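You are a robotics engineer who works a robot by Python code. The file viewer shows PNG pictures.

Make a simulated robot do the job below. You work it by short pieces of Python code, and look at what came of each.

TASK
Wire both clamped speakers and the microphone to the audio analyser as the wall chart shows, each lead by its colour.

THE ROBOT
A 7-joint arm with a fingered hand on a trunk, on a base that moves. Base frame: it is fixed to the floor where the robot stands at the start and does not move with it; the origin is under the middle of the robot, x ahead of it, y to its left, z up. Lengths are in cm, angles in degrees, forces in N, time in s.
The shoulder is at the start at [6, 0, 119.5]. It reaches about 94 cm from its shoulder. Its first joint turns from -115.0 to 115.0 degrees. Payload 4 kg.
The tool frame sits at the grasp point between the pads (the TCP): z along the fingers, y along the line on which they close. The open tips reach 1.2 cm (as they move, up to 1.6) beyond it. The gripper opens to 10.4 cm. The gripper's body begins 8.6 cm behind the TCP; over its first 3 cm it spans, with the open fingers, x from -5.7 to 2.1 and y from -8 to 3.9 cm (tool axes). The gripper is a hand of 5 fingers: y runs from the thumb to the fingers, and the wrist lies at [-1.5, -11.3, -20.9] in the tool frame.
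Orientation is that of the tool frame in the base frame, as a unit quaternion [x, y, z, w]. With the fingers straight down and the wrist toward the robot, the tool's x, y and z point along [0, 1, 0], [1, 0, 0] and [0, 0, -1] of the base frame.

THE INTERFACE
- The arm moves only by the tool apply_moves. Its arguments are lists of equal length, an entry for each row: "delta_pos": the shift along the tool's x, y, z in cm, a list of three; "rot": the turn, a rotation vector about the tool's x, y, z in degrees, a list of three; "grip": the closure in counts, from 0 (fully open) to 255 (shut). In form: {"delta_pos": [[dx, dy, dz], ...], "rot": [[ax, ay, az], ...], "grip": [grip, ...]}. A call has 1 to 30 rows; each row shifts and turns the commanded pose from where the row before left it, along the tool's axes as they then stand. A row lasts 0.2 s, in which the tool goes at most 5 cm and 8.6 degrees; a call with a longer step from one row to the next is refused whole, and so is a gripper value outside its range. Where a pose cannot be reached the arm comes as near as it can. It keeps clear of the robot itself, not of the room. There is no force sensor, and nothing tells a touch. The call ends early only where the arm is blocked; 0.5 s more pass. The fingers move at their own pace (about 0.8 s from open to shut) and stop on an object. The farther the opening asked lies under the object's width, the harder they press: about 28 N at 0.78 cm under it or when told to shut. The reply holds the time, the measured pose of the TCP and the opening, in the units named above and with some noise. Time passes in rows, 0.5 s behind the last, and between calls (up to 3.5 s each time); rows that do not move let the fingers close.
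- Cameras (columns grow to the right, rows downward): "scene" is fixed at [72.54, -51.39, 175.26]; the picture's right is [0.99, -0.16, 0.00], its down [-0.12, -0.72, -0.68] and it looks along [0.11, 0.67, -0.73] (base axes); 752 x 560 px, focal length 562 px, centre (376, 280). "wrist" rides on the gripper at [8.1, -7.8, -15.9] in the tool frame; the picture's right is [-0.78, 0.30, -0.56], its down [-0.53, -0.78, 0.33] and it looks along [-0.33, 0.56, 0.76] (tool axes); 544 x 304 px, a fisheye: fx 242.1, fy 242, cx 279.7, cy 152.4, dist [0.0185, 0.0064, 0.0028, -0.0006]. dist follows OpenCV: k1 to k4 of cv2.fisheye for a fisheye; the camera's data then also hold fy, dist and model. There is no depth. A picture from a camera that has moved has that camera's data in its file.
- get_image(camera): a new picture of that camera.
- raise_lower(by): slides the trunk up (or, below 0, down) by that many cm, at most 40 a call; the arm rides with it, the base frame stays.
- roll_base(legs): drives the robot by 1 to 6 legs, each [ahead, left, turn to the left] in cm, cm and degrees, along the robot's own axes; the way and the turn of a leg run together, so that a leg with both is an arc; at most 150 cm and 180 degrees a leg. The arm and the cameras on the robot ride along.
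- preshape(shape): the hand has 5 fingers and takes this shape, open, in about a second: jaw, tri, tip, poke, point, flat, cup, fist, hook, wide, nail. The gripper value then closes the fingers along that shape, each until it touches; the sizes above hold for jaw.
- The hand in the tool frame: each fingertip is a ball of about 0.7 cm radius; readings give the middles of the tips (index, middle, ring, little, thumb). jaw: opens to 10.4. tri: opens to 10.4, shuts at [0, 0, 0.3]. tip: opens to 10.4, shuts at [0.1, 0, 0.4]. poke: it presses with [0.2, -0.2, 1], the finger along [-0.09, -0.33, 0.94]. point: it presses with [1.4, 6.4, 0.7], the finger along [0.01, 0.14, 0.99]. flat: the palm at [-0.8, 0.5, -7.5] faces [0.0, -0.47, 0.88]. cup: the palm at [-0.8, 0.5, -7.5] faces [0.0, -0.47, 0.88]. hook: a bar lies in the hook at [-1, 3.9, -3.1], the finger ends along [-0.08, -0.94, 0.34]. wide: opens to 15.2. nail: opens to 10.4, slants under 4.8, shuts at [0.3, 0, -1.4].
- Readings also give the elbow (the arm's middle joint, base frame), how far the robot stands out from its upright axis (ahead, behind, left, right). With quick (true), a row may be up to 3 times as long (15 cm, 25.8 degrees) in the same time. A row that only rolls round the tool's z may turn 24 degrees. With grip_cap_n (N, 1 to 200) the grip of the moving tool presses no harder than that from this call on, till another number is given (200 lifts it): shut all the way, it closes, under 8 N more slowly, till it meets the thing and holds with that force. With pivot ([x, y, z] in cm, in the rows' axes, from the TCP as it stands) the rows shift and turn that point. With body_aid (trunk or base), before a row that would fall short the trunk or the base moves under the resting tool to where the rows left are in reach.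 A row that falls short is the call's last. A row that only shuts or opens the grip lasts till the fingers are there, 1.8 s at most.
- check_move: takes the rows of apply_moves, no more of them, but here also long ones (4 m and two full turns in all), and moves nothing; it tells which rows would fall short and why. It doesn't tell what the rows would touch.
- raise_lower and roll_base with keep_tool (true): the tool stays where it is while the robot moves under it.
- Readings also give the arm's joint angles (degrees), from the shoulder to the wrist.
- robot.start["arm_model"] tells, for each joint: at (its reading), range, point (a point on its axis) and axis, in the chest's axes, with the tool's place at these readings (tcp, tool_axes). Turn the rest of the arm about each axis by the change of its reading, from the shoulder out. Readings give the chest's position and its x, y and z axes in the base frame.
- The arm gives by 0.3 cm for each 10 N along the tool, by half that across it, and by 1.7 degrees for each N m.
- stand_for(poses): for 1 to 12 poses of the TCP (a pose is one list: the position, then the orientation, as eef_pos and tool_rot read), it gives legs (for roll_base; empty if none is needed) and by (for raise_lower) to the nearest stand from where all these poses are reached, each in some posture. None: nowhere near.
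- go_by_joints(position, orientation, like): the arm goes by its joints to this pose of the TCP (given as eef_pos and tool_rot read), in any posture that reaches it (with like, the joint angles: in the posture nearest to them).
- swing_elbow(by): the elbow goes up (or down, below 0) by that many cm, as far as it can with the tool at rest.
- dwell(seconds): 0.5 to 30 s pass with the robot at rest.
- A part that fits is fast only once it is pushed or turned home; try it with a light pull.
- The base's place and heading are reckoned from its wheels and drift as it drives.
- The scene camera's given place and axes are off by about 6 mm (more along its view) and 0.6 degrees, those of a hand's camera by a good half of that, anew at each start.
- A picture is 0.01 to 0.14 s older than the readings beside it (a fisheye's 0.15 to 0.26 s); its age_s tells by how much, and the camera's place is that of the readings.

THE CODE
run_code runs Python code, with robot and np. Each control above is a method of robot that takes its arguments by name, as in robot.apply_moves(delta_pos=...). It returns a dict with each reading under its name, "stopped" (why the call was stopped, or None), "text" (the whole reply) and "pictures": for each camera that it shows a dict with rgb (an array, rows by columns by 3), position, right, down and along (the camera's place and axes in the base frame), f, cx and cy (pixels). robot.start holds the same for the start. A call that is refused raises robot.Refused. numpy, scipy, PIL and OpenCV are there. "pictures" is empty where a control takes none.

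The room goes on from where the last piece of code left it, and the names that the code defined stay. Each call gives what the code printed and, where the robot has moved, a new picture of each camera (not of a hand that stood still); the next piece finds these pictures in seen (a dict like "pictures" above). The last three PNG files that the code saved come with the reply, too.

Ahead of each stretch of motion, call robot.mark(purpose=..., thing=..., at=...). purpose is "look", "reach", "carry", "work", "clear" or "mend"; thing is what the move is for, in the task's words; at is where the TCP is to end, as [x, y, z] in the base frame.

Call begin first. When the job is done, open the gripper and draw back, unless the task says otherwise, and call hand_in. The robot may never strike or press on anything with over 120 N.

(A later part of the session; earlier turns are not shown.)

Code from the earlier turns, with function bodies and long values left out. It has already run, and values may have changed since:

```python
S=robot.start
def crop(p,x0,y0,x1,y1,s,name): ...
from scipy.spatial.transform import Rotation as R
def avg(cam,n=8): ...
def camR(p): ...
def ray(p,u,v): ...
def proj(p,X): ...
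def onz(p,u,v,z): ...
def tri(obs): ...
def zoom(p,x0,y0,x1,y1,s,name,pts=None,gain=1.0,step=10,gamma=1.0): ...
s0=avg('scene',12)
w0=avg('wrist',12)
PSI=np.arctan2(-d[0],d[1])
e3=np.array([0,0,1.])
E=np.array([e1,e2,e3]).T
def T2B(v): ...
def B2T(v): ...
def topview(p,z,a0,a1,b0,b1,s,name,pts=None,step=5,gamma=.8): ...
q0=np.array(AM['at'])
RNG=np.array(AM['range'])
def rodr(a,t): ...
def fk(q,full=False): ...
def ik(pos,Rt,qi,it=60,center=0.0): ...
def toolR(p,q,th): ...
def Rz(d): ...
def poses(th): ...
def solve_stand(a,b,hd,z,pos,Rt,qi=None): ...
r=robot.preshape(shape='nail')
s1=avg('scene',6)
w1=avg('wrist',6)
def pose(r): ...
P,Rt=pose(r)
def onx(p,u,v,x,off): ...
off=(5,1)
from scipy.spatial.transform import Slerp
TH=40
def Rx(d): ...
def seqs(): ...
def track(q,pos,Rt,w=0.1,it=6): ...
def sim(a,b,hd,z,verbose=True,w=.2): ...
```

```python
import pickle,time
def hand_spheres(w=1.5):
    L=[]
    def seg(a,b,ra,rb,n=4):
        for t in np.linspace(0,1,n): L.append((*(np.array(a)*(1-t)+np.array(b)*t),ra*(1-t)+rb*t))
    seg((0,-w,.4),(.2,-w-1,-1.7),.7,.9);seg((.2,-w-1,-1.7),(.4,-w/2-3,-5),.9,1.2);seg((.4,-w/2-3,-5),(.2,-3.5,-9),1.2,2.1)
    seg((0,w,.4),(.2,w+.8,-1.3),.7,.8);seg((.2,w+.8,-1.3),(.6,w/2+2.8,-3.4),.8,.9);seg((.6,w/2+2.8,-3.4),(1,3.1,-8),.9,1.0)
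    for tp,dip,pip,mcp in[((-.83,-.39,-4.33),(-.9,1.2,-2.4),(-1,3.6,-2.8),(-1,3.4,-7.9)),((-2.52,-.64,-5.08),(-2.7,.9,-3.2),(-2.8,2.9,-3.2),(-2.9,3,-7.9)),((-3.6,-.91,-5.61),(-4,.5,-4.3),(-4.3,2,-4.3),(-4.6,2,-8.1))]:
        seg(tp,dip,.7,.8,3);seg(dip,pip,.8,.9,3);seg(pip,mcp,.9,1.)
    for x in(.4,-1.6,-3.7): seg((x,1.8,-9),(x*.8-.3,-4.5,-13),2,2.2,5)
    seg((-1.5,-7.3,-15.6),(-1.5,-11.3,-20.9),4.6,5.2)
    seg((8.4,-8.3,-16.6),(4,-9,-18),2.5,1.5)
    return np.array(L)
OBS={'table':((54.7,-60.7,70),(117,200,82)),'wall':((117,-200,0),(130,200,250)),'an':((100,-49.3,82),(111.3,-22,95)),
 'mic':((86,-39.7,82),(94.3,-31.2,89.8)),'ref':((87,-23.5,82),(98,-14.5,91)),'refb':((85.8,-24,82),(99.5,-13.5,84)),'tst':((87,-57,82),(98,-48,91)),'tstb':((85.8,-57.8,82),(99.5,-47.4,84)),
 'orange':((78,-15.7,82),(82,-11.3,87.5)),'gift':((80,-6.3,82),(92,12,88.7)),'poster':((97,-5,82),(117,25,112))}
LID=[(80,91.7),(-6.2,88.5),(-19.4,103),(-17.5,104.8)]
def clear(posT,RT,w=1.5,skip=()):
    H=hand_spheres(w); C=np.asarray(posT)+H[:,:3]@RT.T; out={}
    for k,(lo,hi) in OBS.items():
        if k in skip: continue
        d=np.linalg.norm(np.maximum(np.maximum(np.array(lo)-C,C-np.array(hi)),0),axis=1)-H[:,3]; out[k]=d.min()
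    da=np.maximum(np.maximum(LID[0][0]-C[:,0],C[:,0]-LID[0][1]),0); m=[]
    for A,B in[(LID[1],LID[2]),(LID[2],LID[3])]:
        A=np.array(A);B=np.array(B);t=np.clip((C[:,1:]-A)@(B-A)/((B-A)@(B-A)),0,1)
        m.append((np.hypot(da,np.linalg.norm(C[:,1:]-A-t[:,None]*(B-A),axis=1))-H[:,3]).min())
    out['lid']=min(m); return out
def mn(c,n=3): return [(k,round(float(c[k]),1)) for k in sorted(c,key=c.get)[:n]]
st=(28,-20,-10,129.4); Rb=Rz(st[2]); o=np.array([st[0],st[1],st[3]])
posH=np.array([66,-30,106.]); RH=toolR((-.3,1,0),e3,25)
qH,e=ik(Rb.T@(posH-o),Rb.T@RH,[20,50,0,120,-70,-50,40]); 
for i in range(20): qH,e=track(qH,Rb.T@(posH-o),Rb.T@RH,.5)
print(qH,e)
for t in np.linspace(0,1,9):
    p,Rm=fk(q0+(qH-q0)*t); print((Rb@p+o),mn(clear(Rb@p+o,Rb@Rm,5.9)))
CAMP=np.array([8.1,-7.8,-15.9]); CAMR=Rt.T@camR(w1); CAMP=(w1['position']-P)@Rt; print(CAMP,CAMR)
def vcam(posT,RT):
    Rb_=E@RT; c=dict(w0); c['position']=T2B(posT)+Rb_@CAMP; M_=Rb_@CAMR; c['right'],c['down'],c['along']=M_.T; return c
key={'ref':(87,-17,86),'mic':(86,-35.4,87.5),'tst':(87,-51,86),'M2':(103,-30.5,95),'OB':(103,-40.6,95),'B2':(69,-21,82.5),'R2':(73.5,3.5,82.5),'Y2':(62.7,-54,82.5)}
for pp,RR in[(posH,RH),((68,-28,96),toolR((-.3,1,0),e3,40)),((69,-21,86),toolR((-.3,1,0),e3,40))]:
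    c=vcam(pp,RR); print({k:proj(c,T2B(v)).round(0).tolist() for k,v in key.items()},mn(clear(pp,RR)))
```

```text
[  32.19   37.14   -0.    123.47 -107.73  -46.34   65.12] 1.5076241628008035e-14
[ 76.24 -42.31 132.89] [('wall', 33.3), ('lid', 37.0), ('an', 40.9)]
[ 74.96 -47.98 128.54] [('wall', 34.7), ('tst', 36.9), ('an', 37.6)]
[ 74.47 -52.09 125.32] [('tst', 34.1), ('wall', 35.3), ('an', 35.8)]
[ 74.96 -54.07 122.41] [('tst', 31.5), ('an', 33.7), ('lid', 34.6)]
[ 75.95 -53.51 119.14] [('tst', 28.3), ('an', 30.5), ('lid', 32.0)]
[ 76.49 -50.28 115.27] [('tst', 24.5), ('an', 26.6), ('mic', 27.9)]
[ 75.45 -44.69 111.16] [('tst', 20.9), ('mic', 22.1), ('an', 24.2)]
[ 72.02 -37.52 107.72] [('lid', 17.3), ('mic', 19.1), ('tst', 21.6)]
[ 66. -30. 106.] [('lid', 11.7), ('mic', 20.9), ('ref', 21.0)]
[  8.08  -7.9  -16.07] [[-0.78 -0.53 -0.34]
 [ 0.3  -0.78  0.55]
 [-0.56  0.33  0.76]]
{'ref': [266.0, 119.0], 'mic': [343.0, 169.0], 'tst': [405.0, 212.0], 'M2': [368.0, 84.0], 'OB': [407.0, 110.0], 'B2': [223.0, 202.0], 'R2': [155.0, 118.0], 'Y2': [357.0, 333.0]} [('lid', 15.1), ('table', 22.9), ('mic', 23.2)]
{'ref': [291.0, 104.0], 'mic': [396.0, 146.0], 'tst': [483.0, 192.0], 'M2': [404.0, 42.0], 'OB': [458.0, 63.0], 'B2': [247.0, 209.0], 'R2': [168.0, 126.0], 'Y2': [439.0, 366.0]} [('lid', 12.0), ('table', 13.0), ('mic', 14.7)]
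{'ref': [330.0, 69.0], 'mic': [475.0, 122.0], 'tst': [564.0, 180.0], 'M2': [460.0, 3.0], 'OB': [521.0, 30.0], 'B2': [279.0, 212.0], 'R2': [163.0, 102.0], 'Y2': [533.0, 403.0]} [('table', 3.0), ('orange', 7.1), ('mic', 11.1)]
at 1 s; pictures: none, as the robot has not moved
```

```python
LOG=[]
def snap(tag,n=8,scene=True):
    w=avg('wrist',n); s=avg('scene',n) if scene else None
    LOG.append(dict(tag=tag,w=w,s=s,r={k:v for k,v in last.items() if k!='pictures'})); return w,s
last=r
LOG.append(dict(tag='start',w=w0,s=s0,r={k:v for k,v in S.items() if k!='pictures'}))
tb=T2B((28,-20,0))[:2]-np.array([.26,.1]); ph=PSI-np.radians(10)
A=np.array([[np.sin(ph),-(1-np.cos(ph))],[1-np.cos(ph),np.sin(ph)]])/ph; uv=np.linalg.solve(A,tb); print(uv,np.degrees(ph))
robot.mark(purpose='reach',thing='blue lead',at=T2B((76.2,-42.3,132.9)).round(1).tolist())
r=robot.raise_lower(by=10); print(r['eef_pos'],r['stopped'])
last=robot.roll_base(legs=[[float(uv[0]),float(uv[1]),float(np.degrees(ph))]]); print(last['text'])
w,s=snap('stand')
```

```text
[33.21 -8.81] 21.746759656138565
[51.56, -13.63, 132.73] None
t: 5.3
eef_pos: [86.9, 4.23, 132.9]
tool_rot: [0.561, 0.828, -0.002, 0.001]
opening: 10.42
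shape: nail
fingertips: [[0.09, 5.78, 0.15], [-0.85, -0.43, -4.69], [-2.51, -0.61, -5.44], [-3.71, -0.81, -6.25], [0.0, -6.04, 0.2]]
joint angles: [20.3, 6.5, -3.7, 100.8, 22.6, 40.4, -36.9]
elbow: [43.43, -0.02, 164.64]
trunk travel left (down, up): [-87.5, 11.5]
robot x, y, heading: [34.06, -2.26, 21.9]
stands out: [58.4, 27.6, 27.6, 27.6]
chest position: [34.11, -2.3, 129.45]
chest axes: [[0.928, 0.3725, -0.0012], [-0.3725, 0.928, -0.0002], [0.001, 0.0006, 1.0]]
at 5 s; pictures: scene, wrist
```

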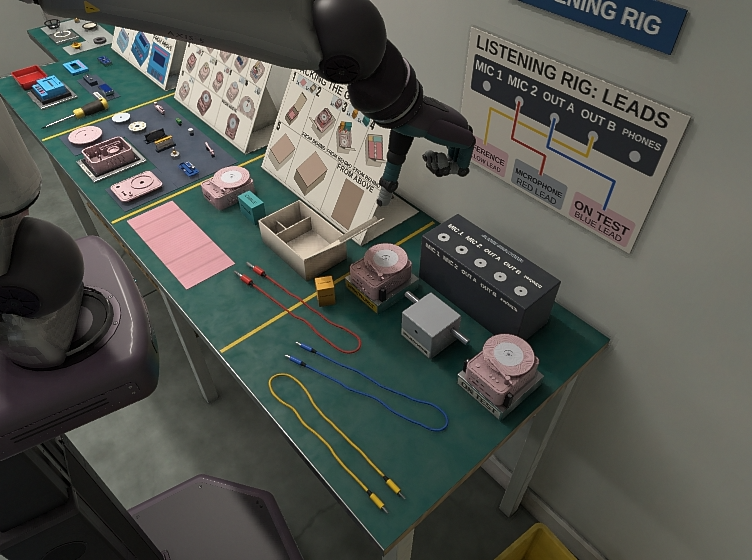

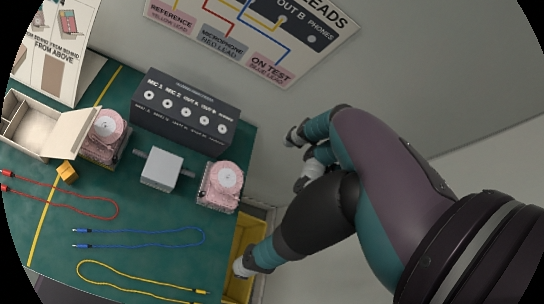

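```python
def chest(r):
    return np.array(r['chest position'],float),np.array(r['chest axes'],float).T
def ikT(posT,RT,qi,w=.5):
    o,C=chest(last); pp=C.T@(T2B(posT)-o); RR=C.T@E@RT
    q,e=ik(pp,RR,qi)
    for i in range(20): q,e=track(q,pp,RR,w)
    return q,e
def fkT(q):
    o,C=chest(last); p,Rm=fk(q); return B2T(C@p+o),E.T@C@Rm
qn=np.array(last['joint angles']); print(fkT(qn)[0],B2T(last['eef_pos']))
for pp,RR in[((66,-51,100),toolR((.2,1,0),e3,30)),((68,-51,97),toolR((.2,1,0),e3,30))]:
    c=vcam(pp,RR); print(B2T(c['position']),{k:proj(c,T2B(v)).round(0).tolist() for k,v in key.items()},mn(clear(pp,RR,5.9)))
    q1,e=ikT(pp,RR,[40,50,0,110,-70,-50,40]); print(q1,e)
    for t in np.linspace(0,1,7):
        p,Rm=fkT(qn+(q1-qn)*t); print('  ',p,mn(clear(p,Rm,5.9)))
```

```text
[ 76.13 -42.11 132.89] [ 76.12 -42.13 132.9 ]
[ 58.05 -50.47 117.96] {'ref': [119.0, 100.0], 'mic': [196.0, 106.0], 'tst': [283.0, 118.0], 'M2': [197.0, 22.0], 'OB': [244.0, 25.0], 'B2': [102.0, 189.0], 'R2': [37.0, 150.0], 'Y2': [285.0, 266.0]} [('tst', 16.8), ('table', 17.0), ('tstb', 20.3)]
[  54.4    55.84   -0.     99.23 -109.24  -49.79   77.22] 3.097250039046818e-14
   [ 76.13 -42.11 132.89] [('wall', 33.4), ('lid', 36.9), ('an', 40.9)]
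   [ 74.8  -53.53 127.76] [('wall', 35.2), ('tst', 36.4), ('an', 38.0)]
   [ 74.13 -61.81 123.75] [('tst', 34.2), ('wall', 36.2), ('an', 38.3)]
   [ 74.42 -65.85 118.92] [('tst', 31.3), ('table', 34.7), ('wall', 36.0)]
   [ 74.32 -65.05 112.41] [('tst', 25.1), ('table', 28.0), ('tstb', 30.8)]
   [ 71.89 -59.61 105.31] [('tst', 17.5), ('table', 21.2), ('tstb', 23.0)]
   [ 66. -51. 100.] [('tst', 16.8), ('table', 17.0), ('tstb', 20.3)]
[ 60.05 -50.47 114.96] {'ref': [109.0, 97.0], 'mic': [189.0, 102.0], 'tst': [284.0, 115.0], 'M2': [192.0, 14.0], 'OB': [242.0, 16.0], 'B2': [89.0, 192.0], 'R2': [24.0, 150.0], 'Y2': [286.0, 279.0]} [('tst', 13.6), ('table', 14.0), ('tstb', 16.7)]
[  52.08   60.97   -0.     95.42 -106.29  -48.48   75.93] 3.46009108498275e-14
   [ 76.13 -42.11 132.89] [('wall', 33.4), ('lid', 36.9), ('an', 40.9)]
   [ 75.31 -53.34 127.41] [('wall', 34.6), ('tst', 35.9), ('an', 37.3)]
   [ 75.09 -61.57 122.88] [('tst', 33.1), ('wall', 35.2), ('an', 37.0)]
   [ 75.7  -65.66 117.47] [('tst', 29.5), ('table', 33.3), ('wall', 34.6)]
   [ 75.84 -64.96 110.44] [('tst', 22.8), ('table', 26.1), ('tstb', 28.6)]
   [ 73.65 -59.61 102.85] [('tst', 14.5), ('table', 18.8), ('tstb', 20.0)]
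   [ 68. -51.  97.] [('tst', 13.6), ('table', 14.0), ('tstb', 16.7)]
at 5 s; pictures: none, as the robot has not moved
```

```python
pp=np.array((67,-49,99.)); RR=toolR((.25,1,0),e3,32)
q1,e=ikT(pp,RR,[40,50,0,110,-70,-50,40]); print(q1)
robot.mark(purpose='reach',thing='blue lead',at=T2B(pp).round(1).tolist())
r=robot.preshape(shape='tip'); print(r['fingertips'])
last=robot.go_by_joints(position=T2B(pp).tolist(),orientation=R.from_matrix(E@RR).as_quat().tolist(),like=q1.tolist()); print(last['text'])
w,s=snap('wp1',12)
zoom(w,60,0,340,200,5,'a.png',gamma=.8,step=20)
zoom(w,250,85,330,145,14,'b.png',gamma=.9)
```

```text
[  52.65   56.93   -0.    101.75 -103.07  -48.65   74.82]
[[0.09, 5.78, 0.15], [-0.85, -0.43, -4.69], [-2.51, -0.61, -5.44], [-3.71, -0.81, -6.25], [0.0, -6.04, 0.2]]
t: 10.4
eef_pos: [82.85, -6.34, 98.99]
tool_rot: [0.567, 0.776, 0.161, -0.223]
opening: 10.42
shape: tip
fingertips: [[0.09, 5.78, 0.15], [-0.85, -0.43, -4.69], [-2.51, -0.61, -5.44], [-3.71, -0.81, -6.25], [0.0, -6.04, 0.2]]
joint angles: [50.5, 56.7, -2.5, 102.1, -101.3, -50.2, 74.2]
elbow: [65.36, -14.05, 148.41]
trunk travel left (down, up): [-87.5, 11.5]
robot x, y, heading: [34.08, -2.26, 21.9]
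stands out: [50.6, 27.6, 27.6, 39.8]
chest position: [34.09, -2.44, 129.49]
chest axes: [[0.928, 0.3725, -0.0012], [-0.3725, 0.928, 0.0007], [0.0013, -0.0002, 1.0]]
at 10 s; pictures: scene, wrist, a.png, b.png
```

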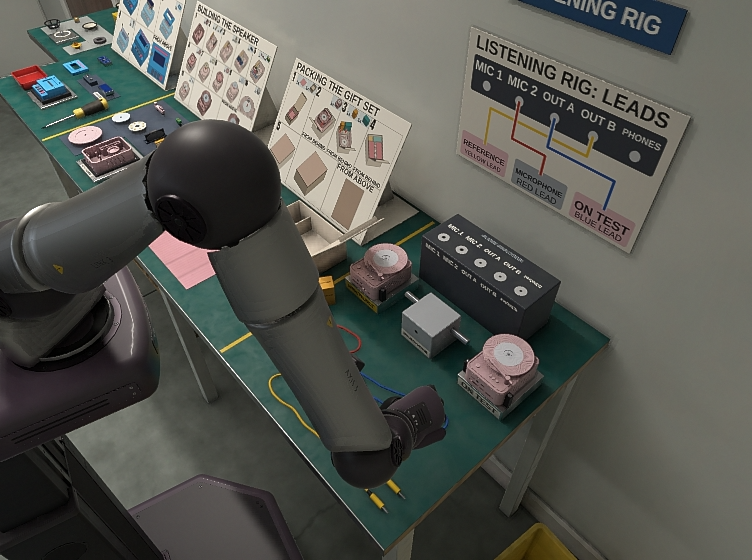

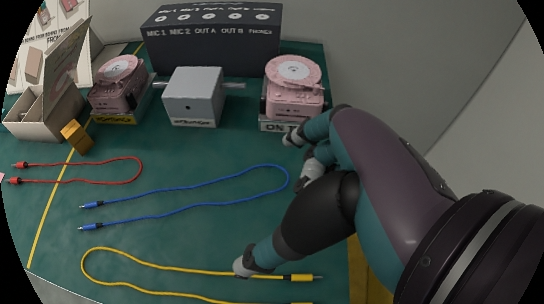

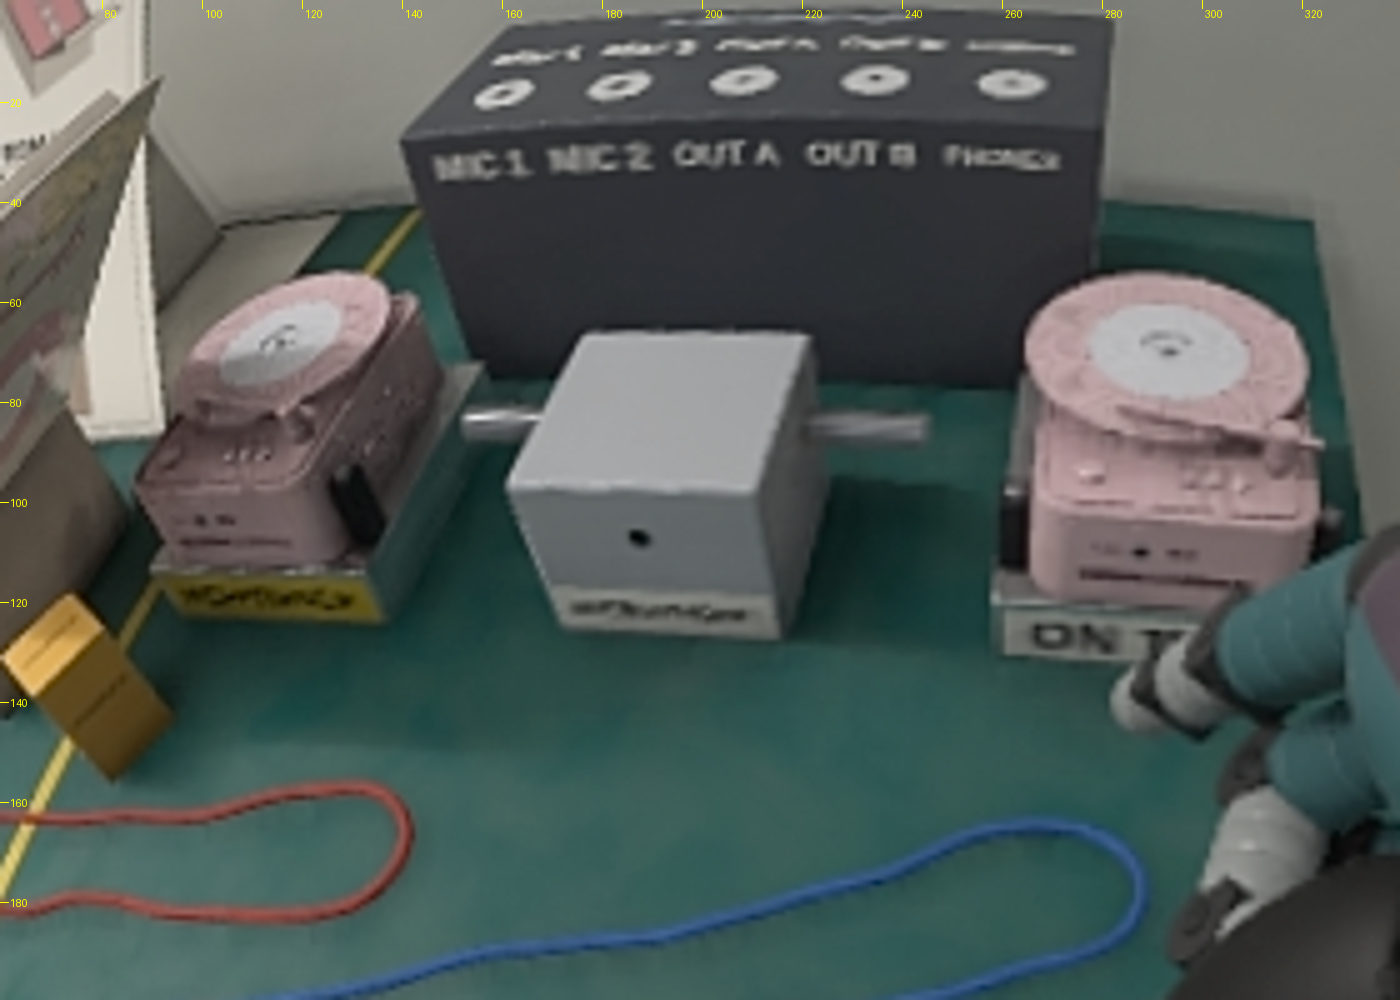

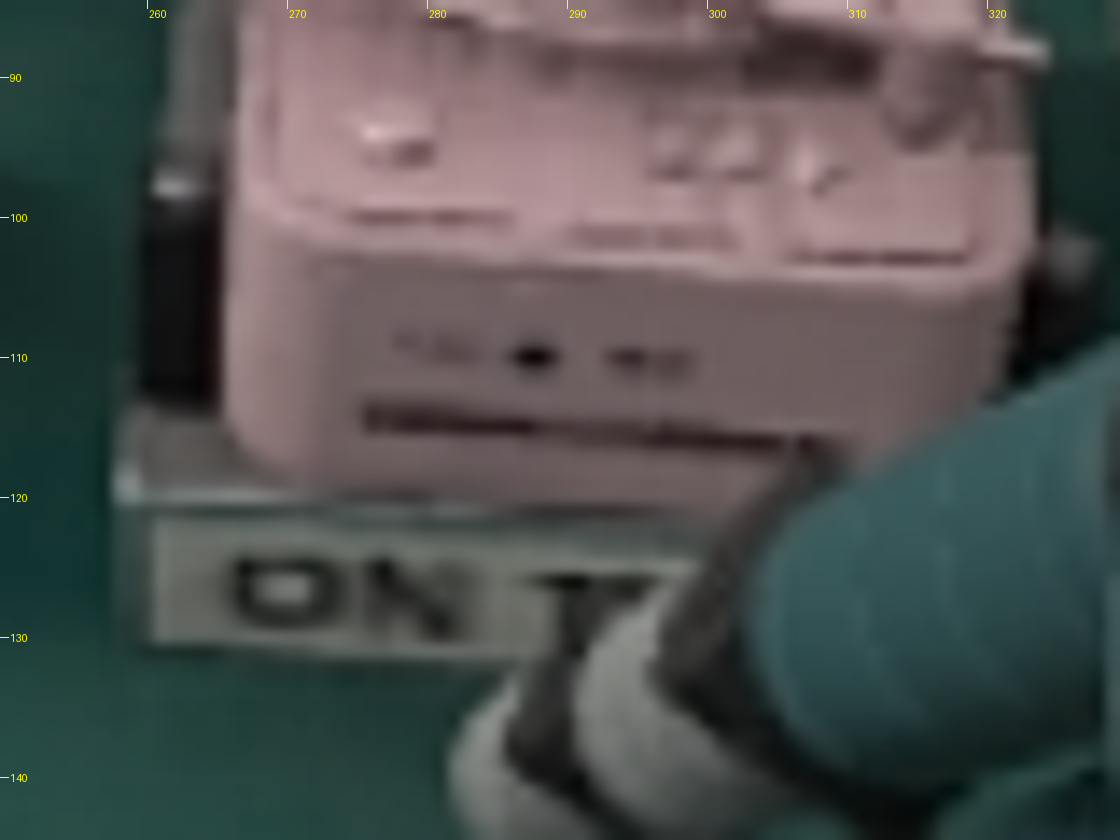

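```python
from scipy.interpolate import PchipInterpolator
from scipy.spatial.transform import RotationSpline
CMD=[pp.copy(),RR.copy()]; GRIP=0
def G(op): return int(round(np.clip(255*(1-op/10.4),0,255)))
def measT(r=None):
    r=r or last; p,Rm=pose(r); return B2T(p),E.T@Rm
def path(keys,v=3.5,w=6.5,ramp=3,start=None):
    ks=[start or CMD]+list(keys); Ps=np.array([k[0] for k in ks],float); Rs=R.from_matrix([k[1] for k in ks])
    seg=[max(np.linalg.norm(Ps[i+1]-Ps[i])/v,np.degrees((Rs[i].inv()*Rs[i+1]).magnitude())/w,1e-3) for i in range(len(ks)-1)]
    t=np.r_[0,np.cumsum(seg)]; fp=PchipInterpolator(t,Ps,axis=0); fr=Slerp(t,Rs)
    tt=np.linspace(0,t[-1],600); PP=fp(tt); RS=fr(tt)
    ds=np.maximum(np.linalg.norm(np.diff(PP,axis=0),axis=1)/v,np.degrees((RS[:-1].inv()*RS[1:]).magnitude())/w)+1e-9
    s=np.r_[0,np.cumsum(ds)]; L=s[-1]; n=1
    while True:
        prof=np.minimum(1,np.minimum(np.arange(1,n+1),np.arange(n,0,-1))/ramp)
        if prof.sum()>=L-1e-5: break
        n+=1
    si=np.cumsum(prof)/prof.sum()*L; ti=np.clip(np.interp(si,s,tt),0,t[-1])
    return [(fp(x),fr(x).as_matrix()) for x in ti]
def rows(ps,start=None):
    p,Rm=start or CMD; dp=[];ro=[]
    for a,b in ps:
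        dp.append((Rm.T@(np.array(a)-p)).tolist()); ro.append(np.degrees(R.from_matrix(Rm.T@b).as_rotvec()).tolist()); p,Rm=np.array(a,float),b
    return dp,ro
def check(ps,w=1.5,skip=(),verbose=True):
    c={}
    for a,b in ps:
        for k,v in clear(a,b,w,skip).items(): c[k]=min(c.get(k,99),v)
    k=int(np.ceil(len(ps)/30)); sub=ps[::-1][::k][::-1]
    dp,ro=rows(sub); t=robot.check_move(delta_pos=dp,rot=ro,grip=[GRIP]*len(dp))
    if verbose: print(len(ps),'rows',mn(c,4),t['text'])
    return t
def run(ps,grip=None,quiet=False,**kw):
    global last,GRIP,CMD
    n=len(ps)
    if grip is None: g=[GRIP]*n
    elif np.isscalar(grip): g=[int(grip)]*n
    else: g=[int(x) for x in grip]
    for i in range(0,n,30):
        dp,ro=rows(ps[i:i+30]); last=robot.apply_moves(delta_pos=dp,rot=ro,grip=g[i:i+30],**kw)
        CMD=[np.array(ps[i:i+30][-1][0],float),ps[i:i+30][-1][1]]; GRIP=g[i:i+30][-1]
        if last['stopped']: print('STOPPED',last['text']); break
    p,Rm=measT()
    if not quiet: print('t',last['t'],'at',p,'err',p-CMD[0],np.degrees(R.from_matrix(Rm@CMD[1].T).as_rotvec()),'open',last['opening'],'tips',last['fingertips'][0],last['fingertips'][4],'q',last['joint angles'],'trunk',last['chest position'])
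    return last
def mark(purpose,thing,posT): robot.mark(purpose=purpose,thing=thing,at=T2B(posT).round(1).tolist())
tg=(np.array((68,-27,92.)),toolR((-.2,1,0),e3,40))
ps=path([tg]); check(ps,3)
```

```text
9 rows [('table', 9.0), ('orange', 12.6), ('lid', 12.9), ('mic', 13.7)] every row is in reach
fingertips at the last pose, as now bent (base frame): [[76.2, 16.9, 91.9], [74.3, 9.8, 95.0], [75.3, 8.4, 94.6], [76.1, 7.3, 94.4], [67.6, 8.8, 91.9]]
at 10 s; pictures: scene, wrist
```

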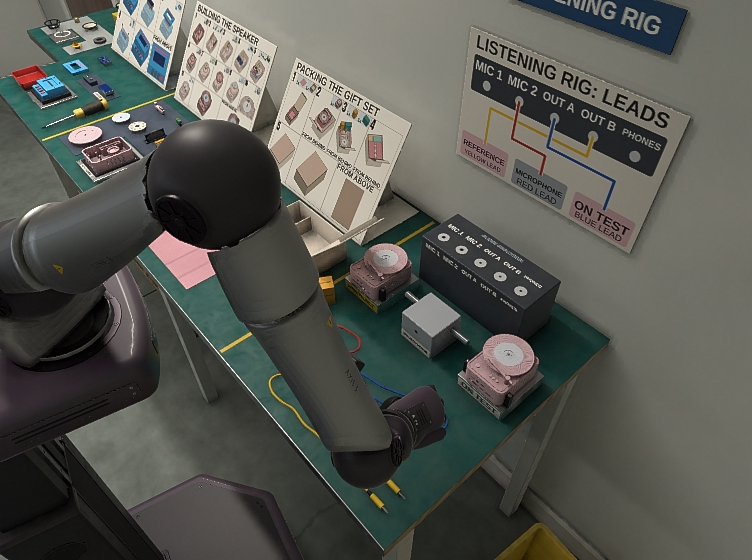

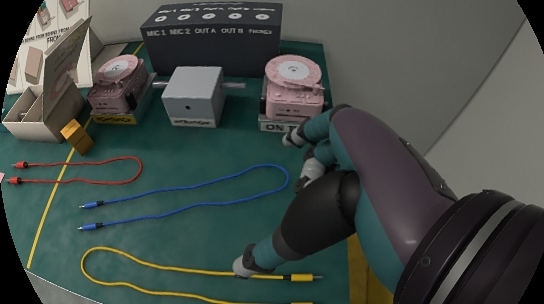

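```python
mark('reach','blue lead plug',tg[0])
run(ps,np.linspace(0,G(2.3),len(ps)+1)[1:])
w,s=snap('wp2',12)
print(last['fingertips'])
zoom(w,150,20,430,260,5,'a.png',gamma=.8,step=20)
```

```text
t 12.8 at [ 68.06 -26.9   92.04] err [0.06 0.1  0.04] [ 0.1  -0.09  0.11] open 2.14 tips [0.08, 1.16, 0.25] [0.09, -1.34, 0.14] q [38.3, 69.3, 7.7, 108.2, -100.7, -45.7, 59.2] trunk [34.2, -2.45, 129.48]
[[0.08, 1.16, 0.25], [-0.96, -0.36, -4.85], [-2.5, -0.73, -5.59], [-3.67, -0.76, -6.29], [0.09, -1.34, 0.14]]
at 13 s; pictures: scene, wrist, a.png
```

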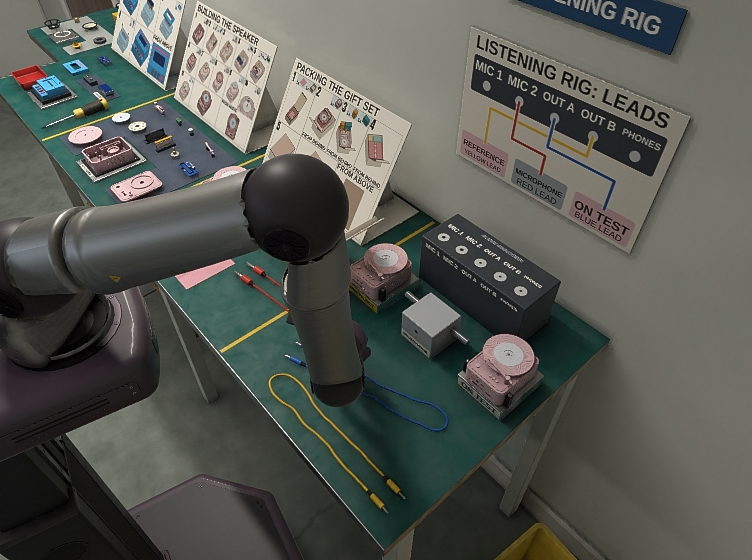

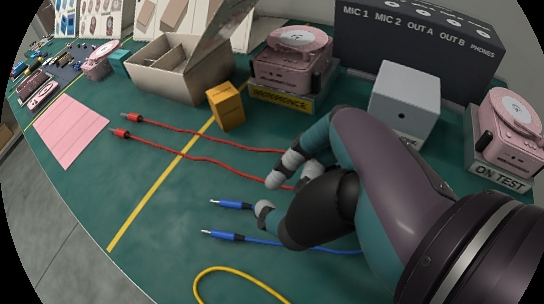

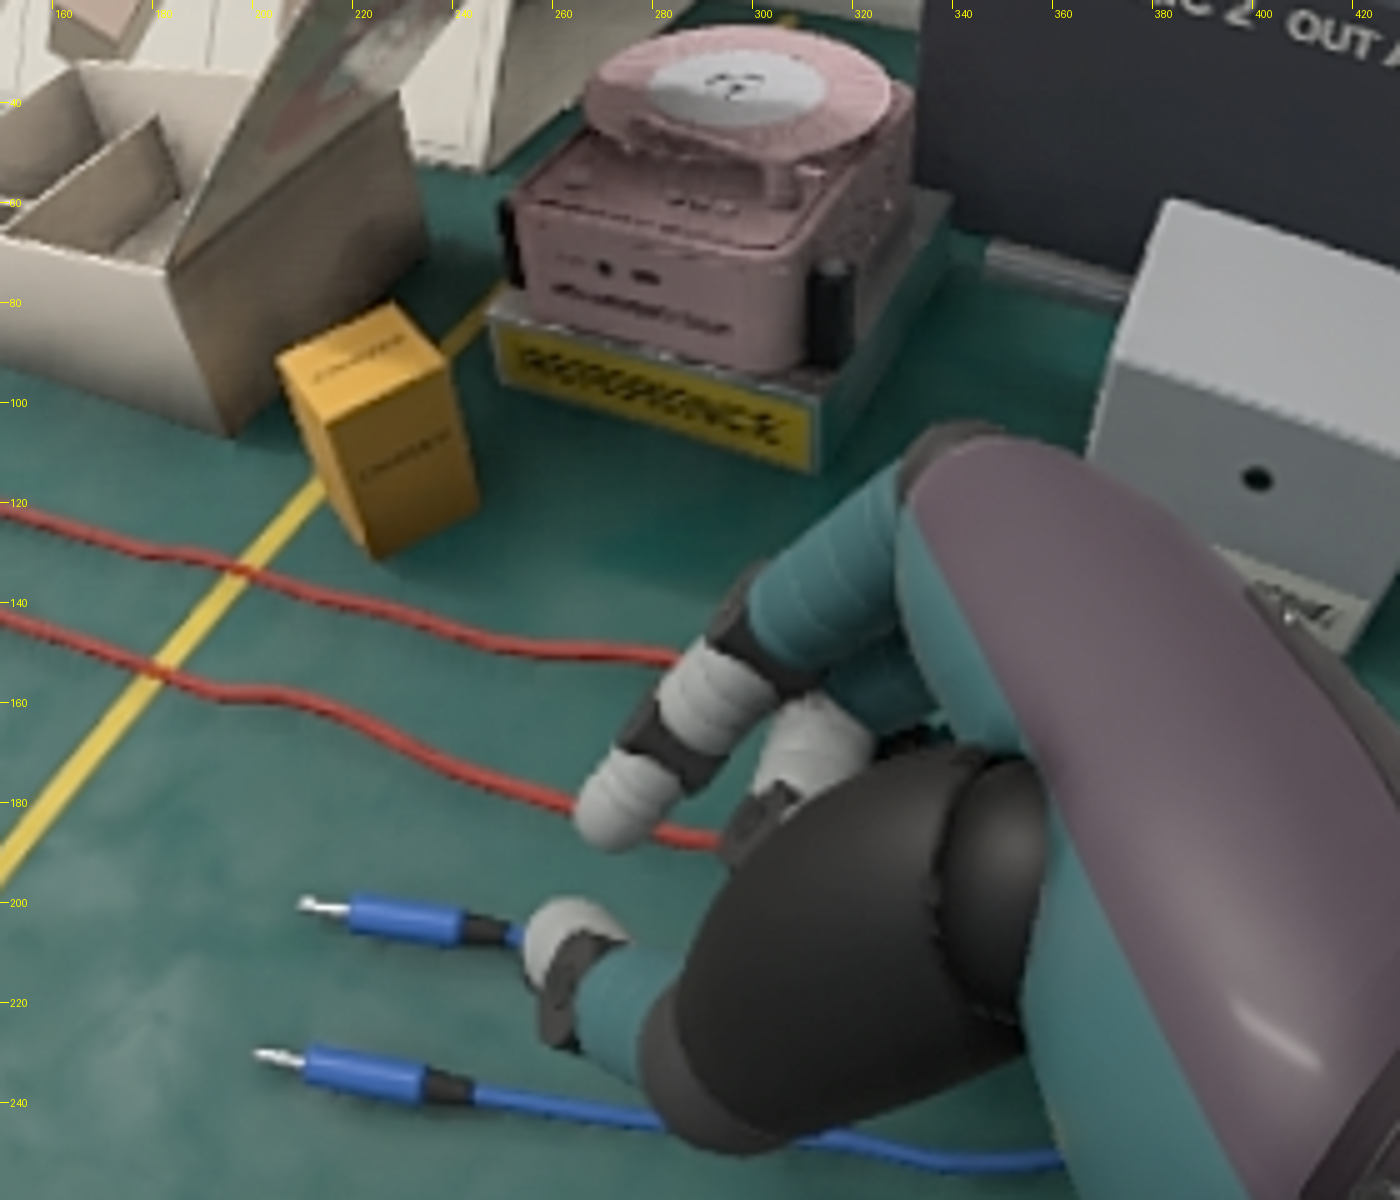

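```python
V={l['tag']:l['w'] for l in LOG}; V['scene']=s0
def blob(p,u,v,kind,rad,it=4,ry=None):
    a=p['rgb'].astype(float); ry=ry or rad
    for i in range(it):
        x0=max(int(u-rad-2),0);x1=min(int(u+rad+3),a.shape[1]);y0=max(int(v-ry-2),0);y1=min(int(v+ry+3),a.shape[0])
        yy,xx=np.mgrid[y0:y1,x0:x1]; A=a[y0:y1,x0:x1]; g=A.mean(2); rr=np.hypot((xx-u)/rad,(yy-v)/ry); m=np.clip((1-rr)*rad+.5,0,1); ring=(rr>.8)&(rr<1.2)
        if kind=='dark': bg=np.median(g[ring]); f=np.clip(bg-g-0.15*(bg-g[rr<1].min()),0,None)
        elif kind=='ring':
            bg=np.median(g[ring]); f=np.clip((g-bg)/(np.percentile(g[rr<1],85)-bg)*1.4-.2,0,1)
            from scipy.ndimage import binary_fill_holes,binary_erosion
            f=np.maximum(f,binary_erosion(binary_fill_holes(f>.5)))
        wgt=f*m; u=(wgt*xx).sum()/wgt.sum(); v=(wgt*yy).sum()/wgt.sum()
    return (round(float(u),2),round(float(v),2))
zoom(V['stand'],0,50,280,304,5,'a.png',gamma=.8)
zoom(V['wp2'],320,0,544,210,6,'b.png',gamma=.8)
zoom(V['wp1'],0,110,200,304,6,'c.png',gamma=.8)
```

```text
at 13 s; pictures: a.png, b.png, c.png
```

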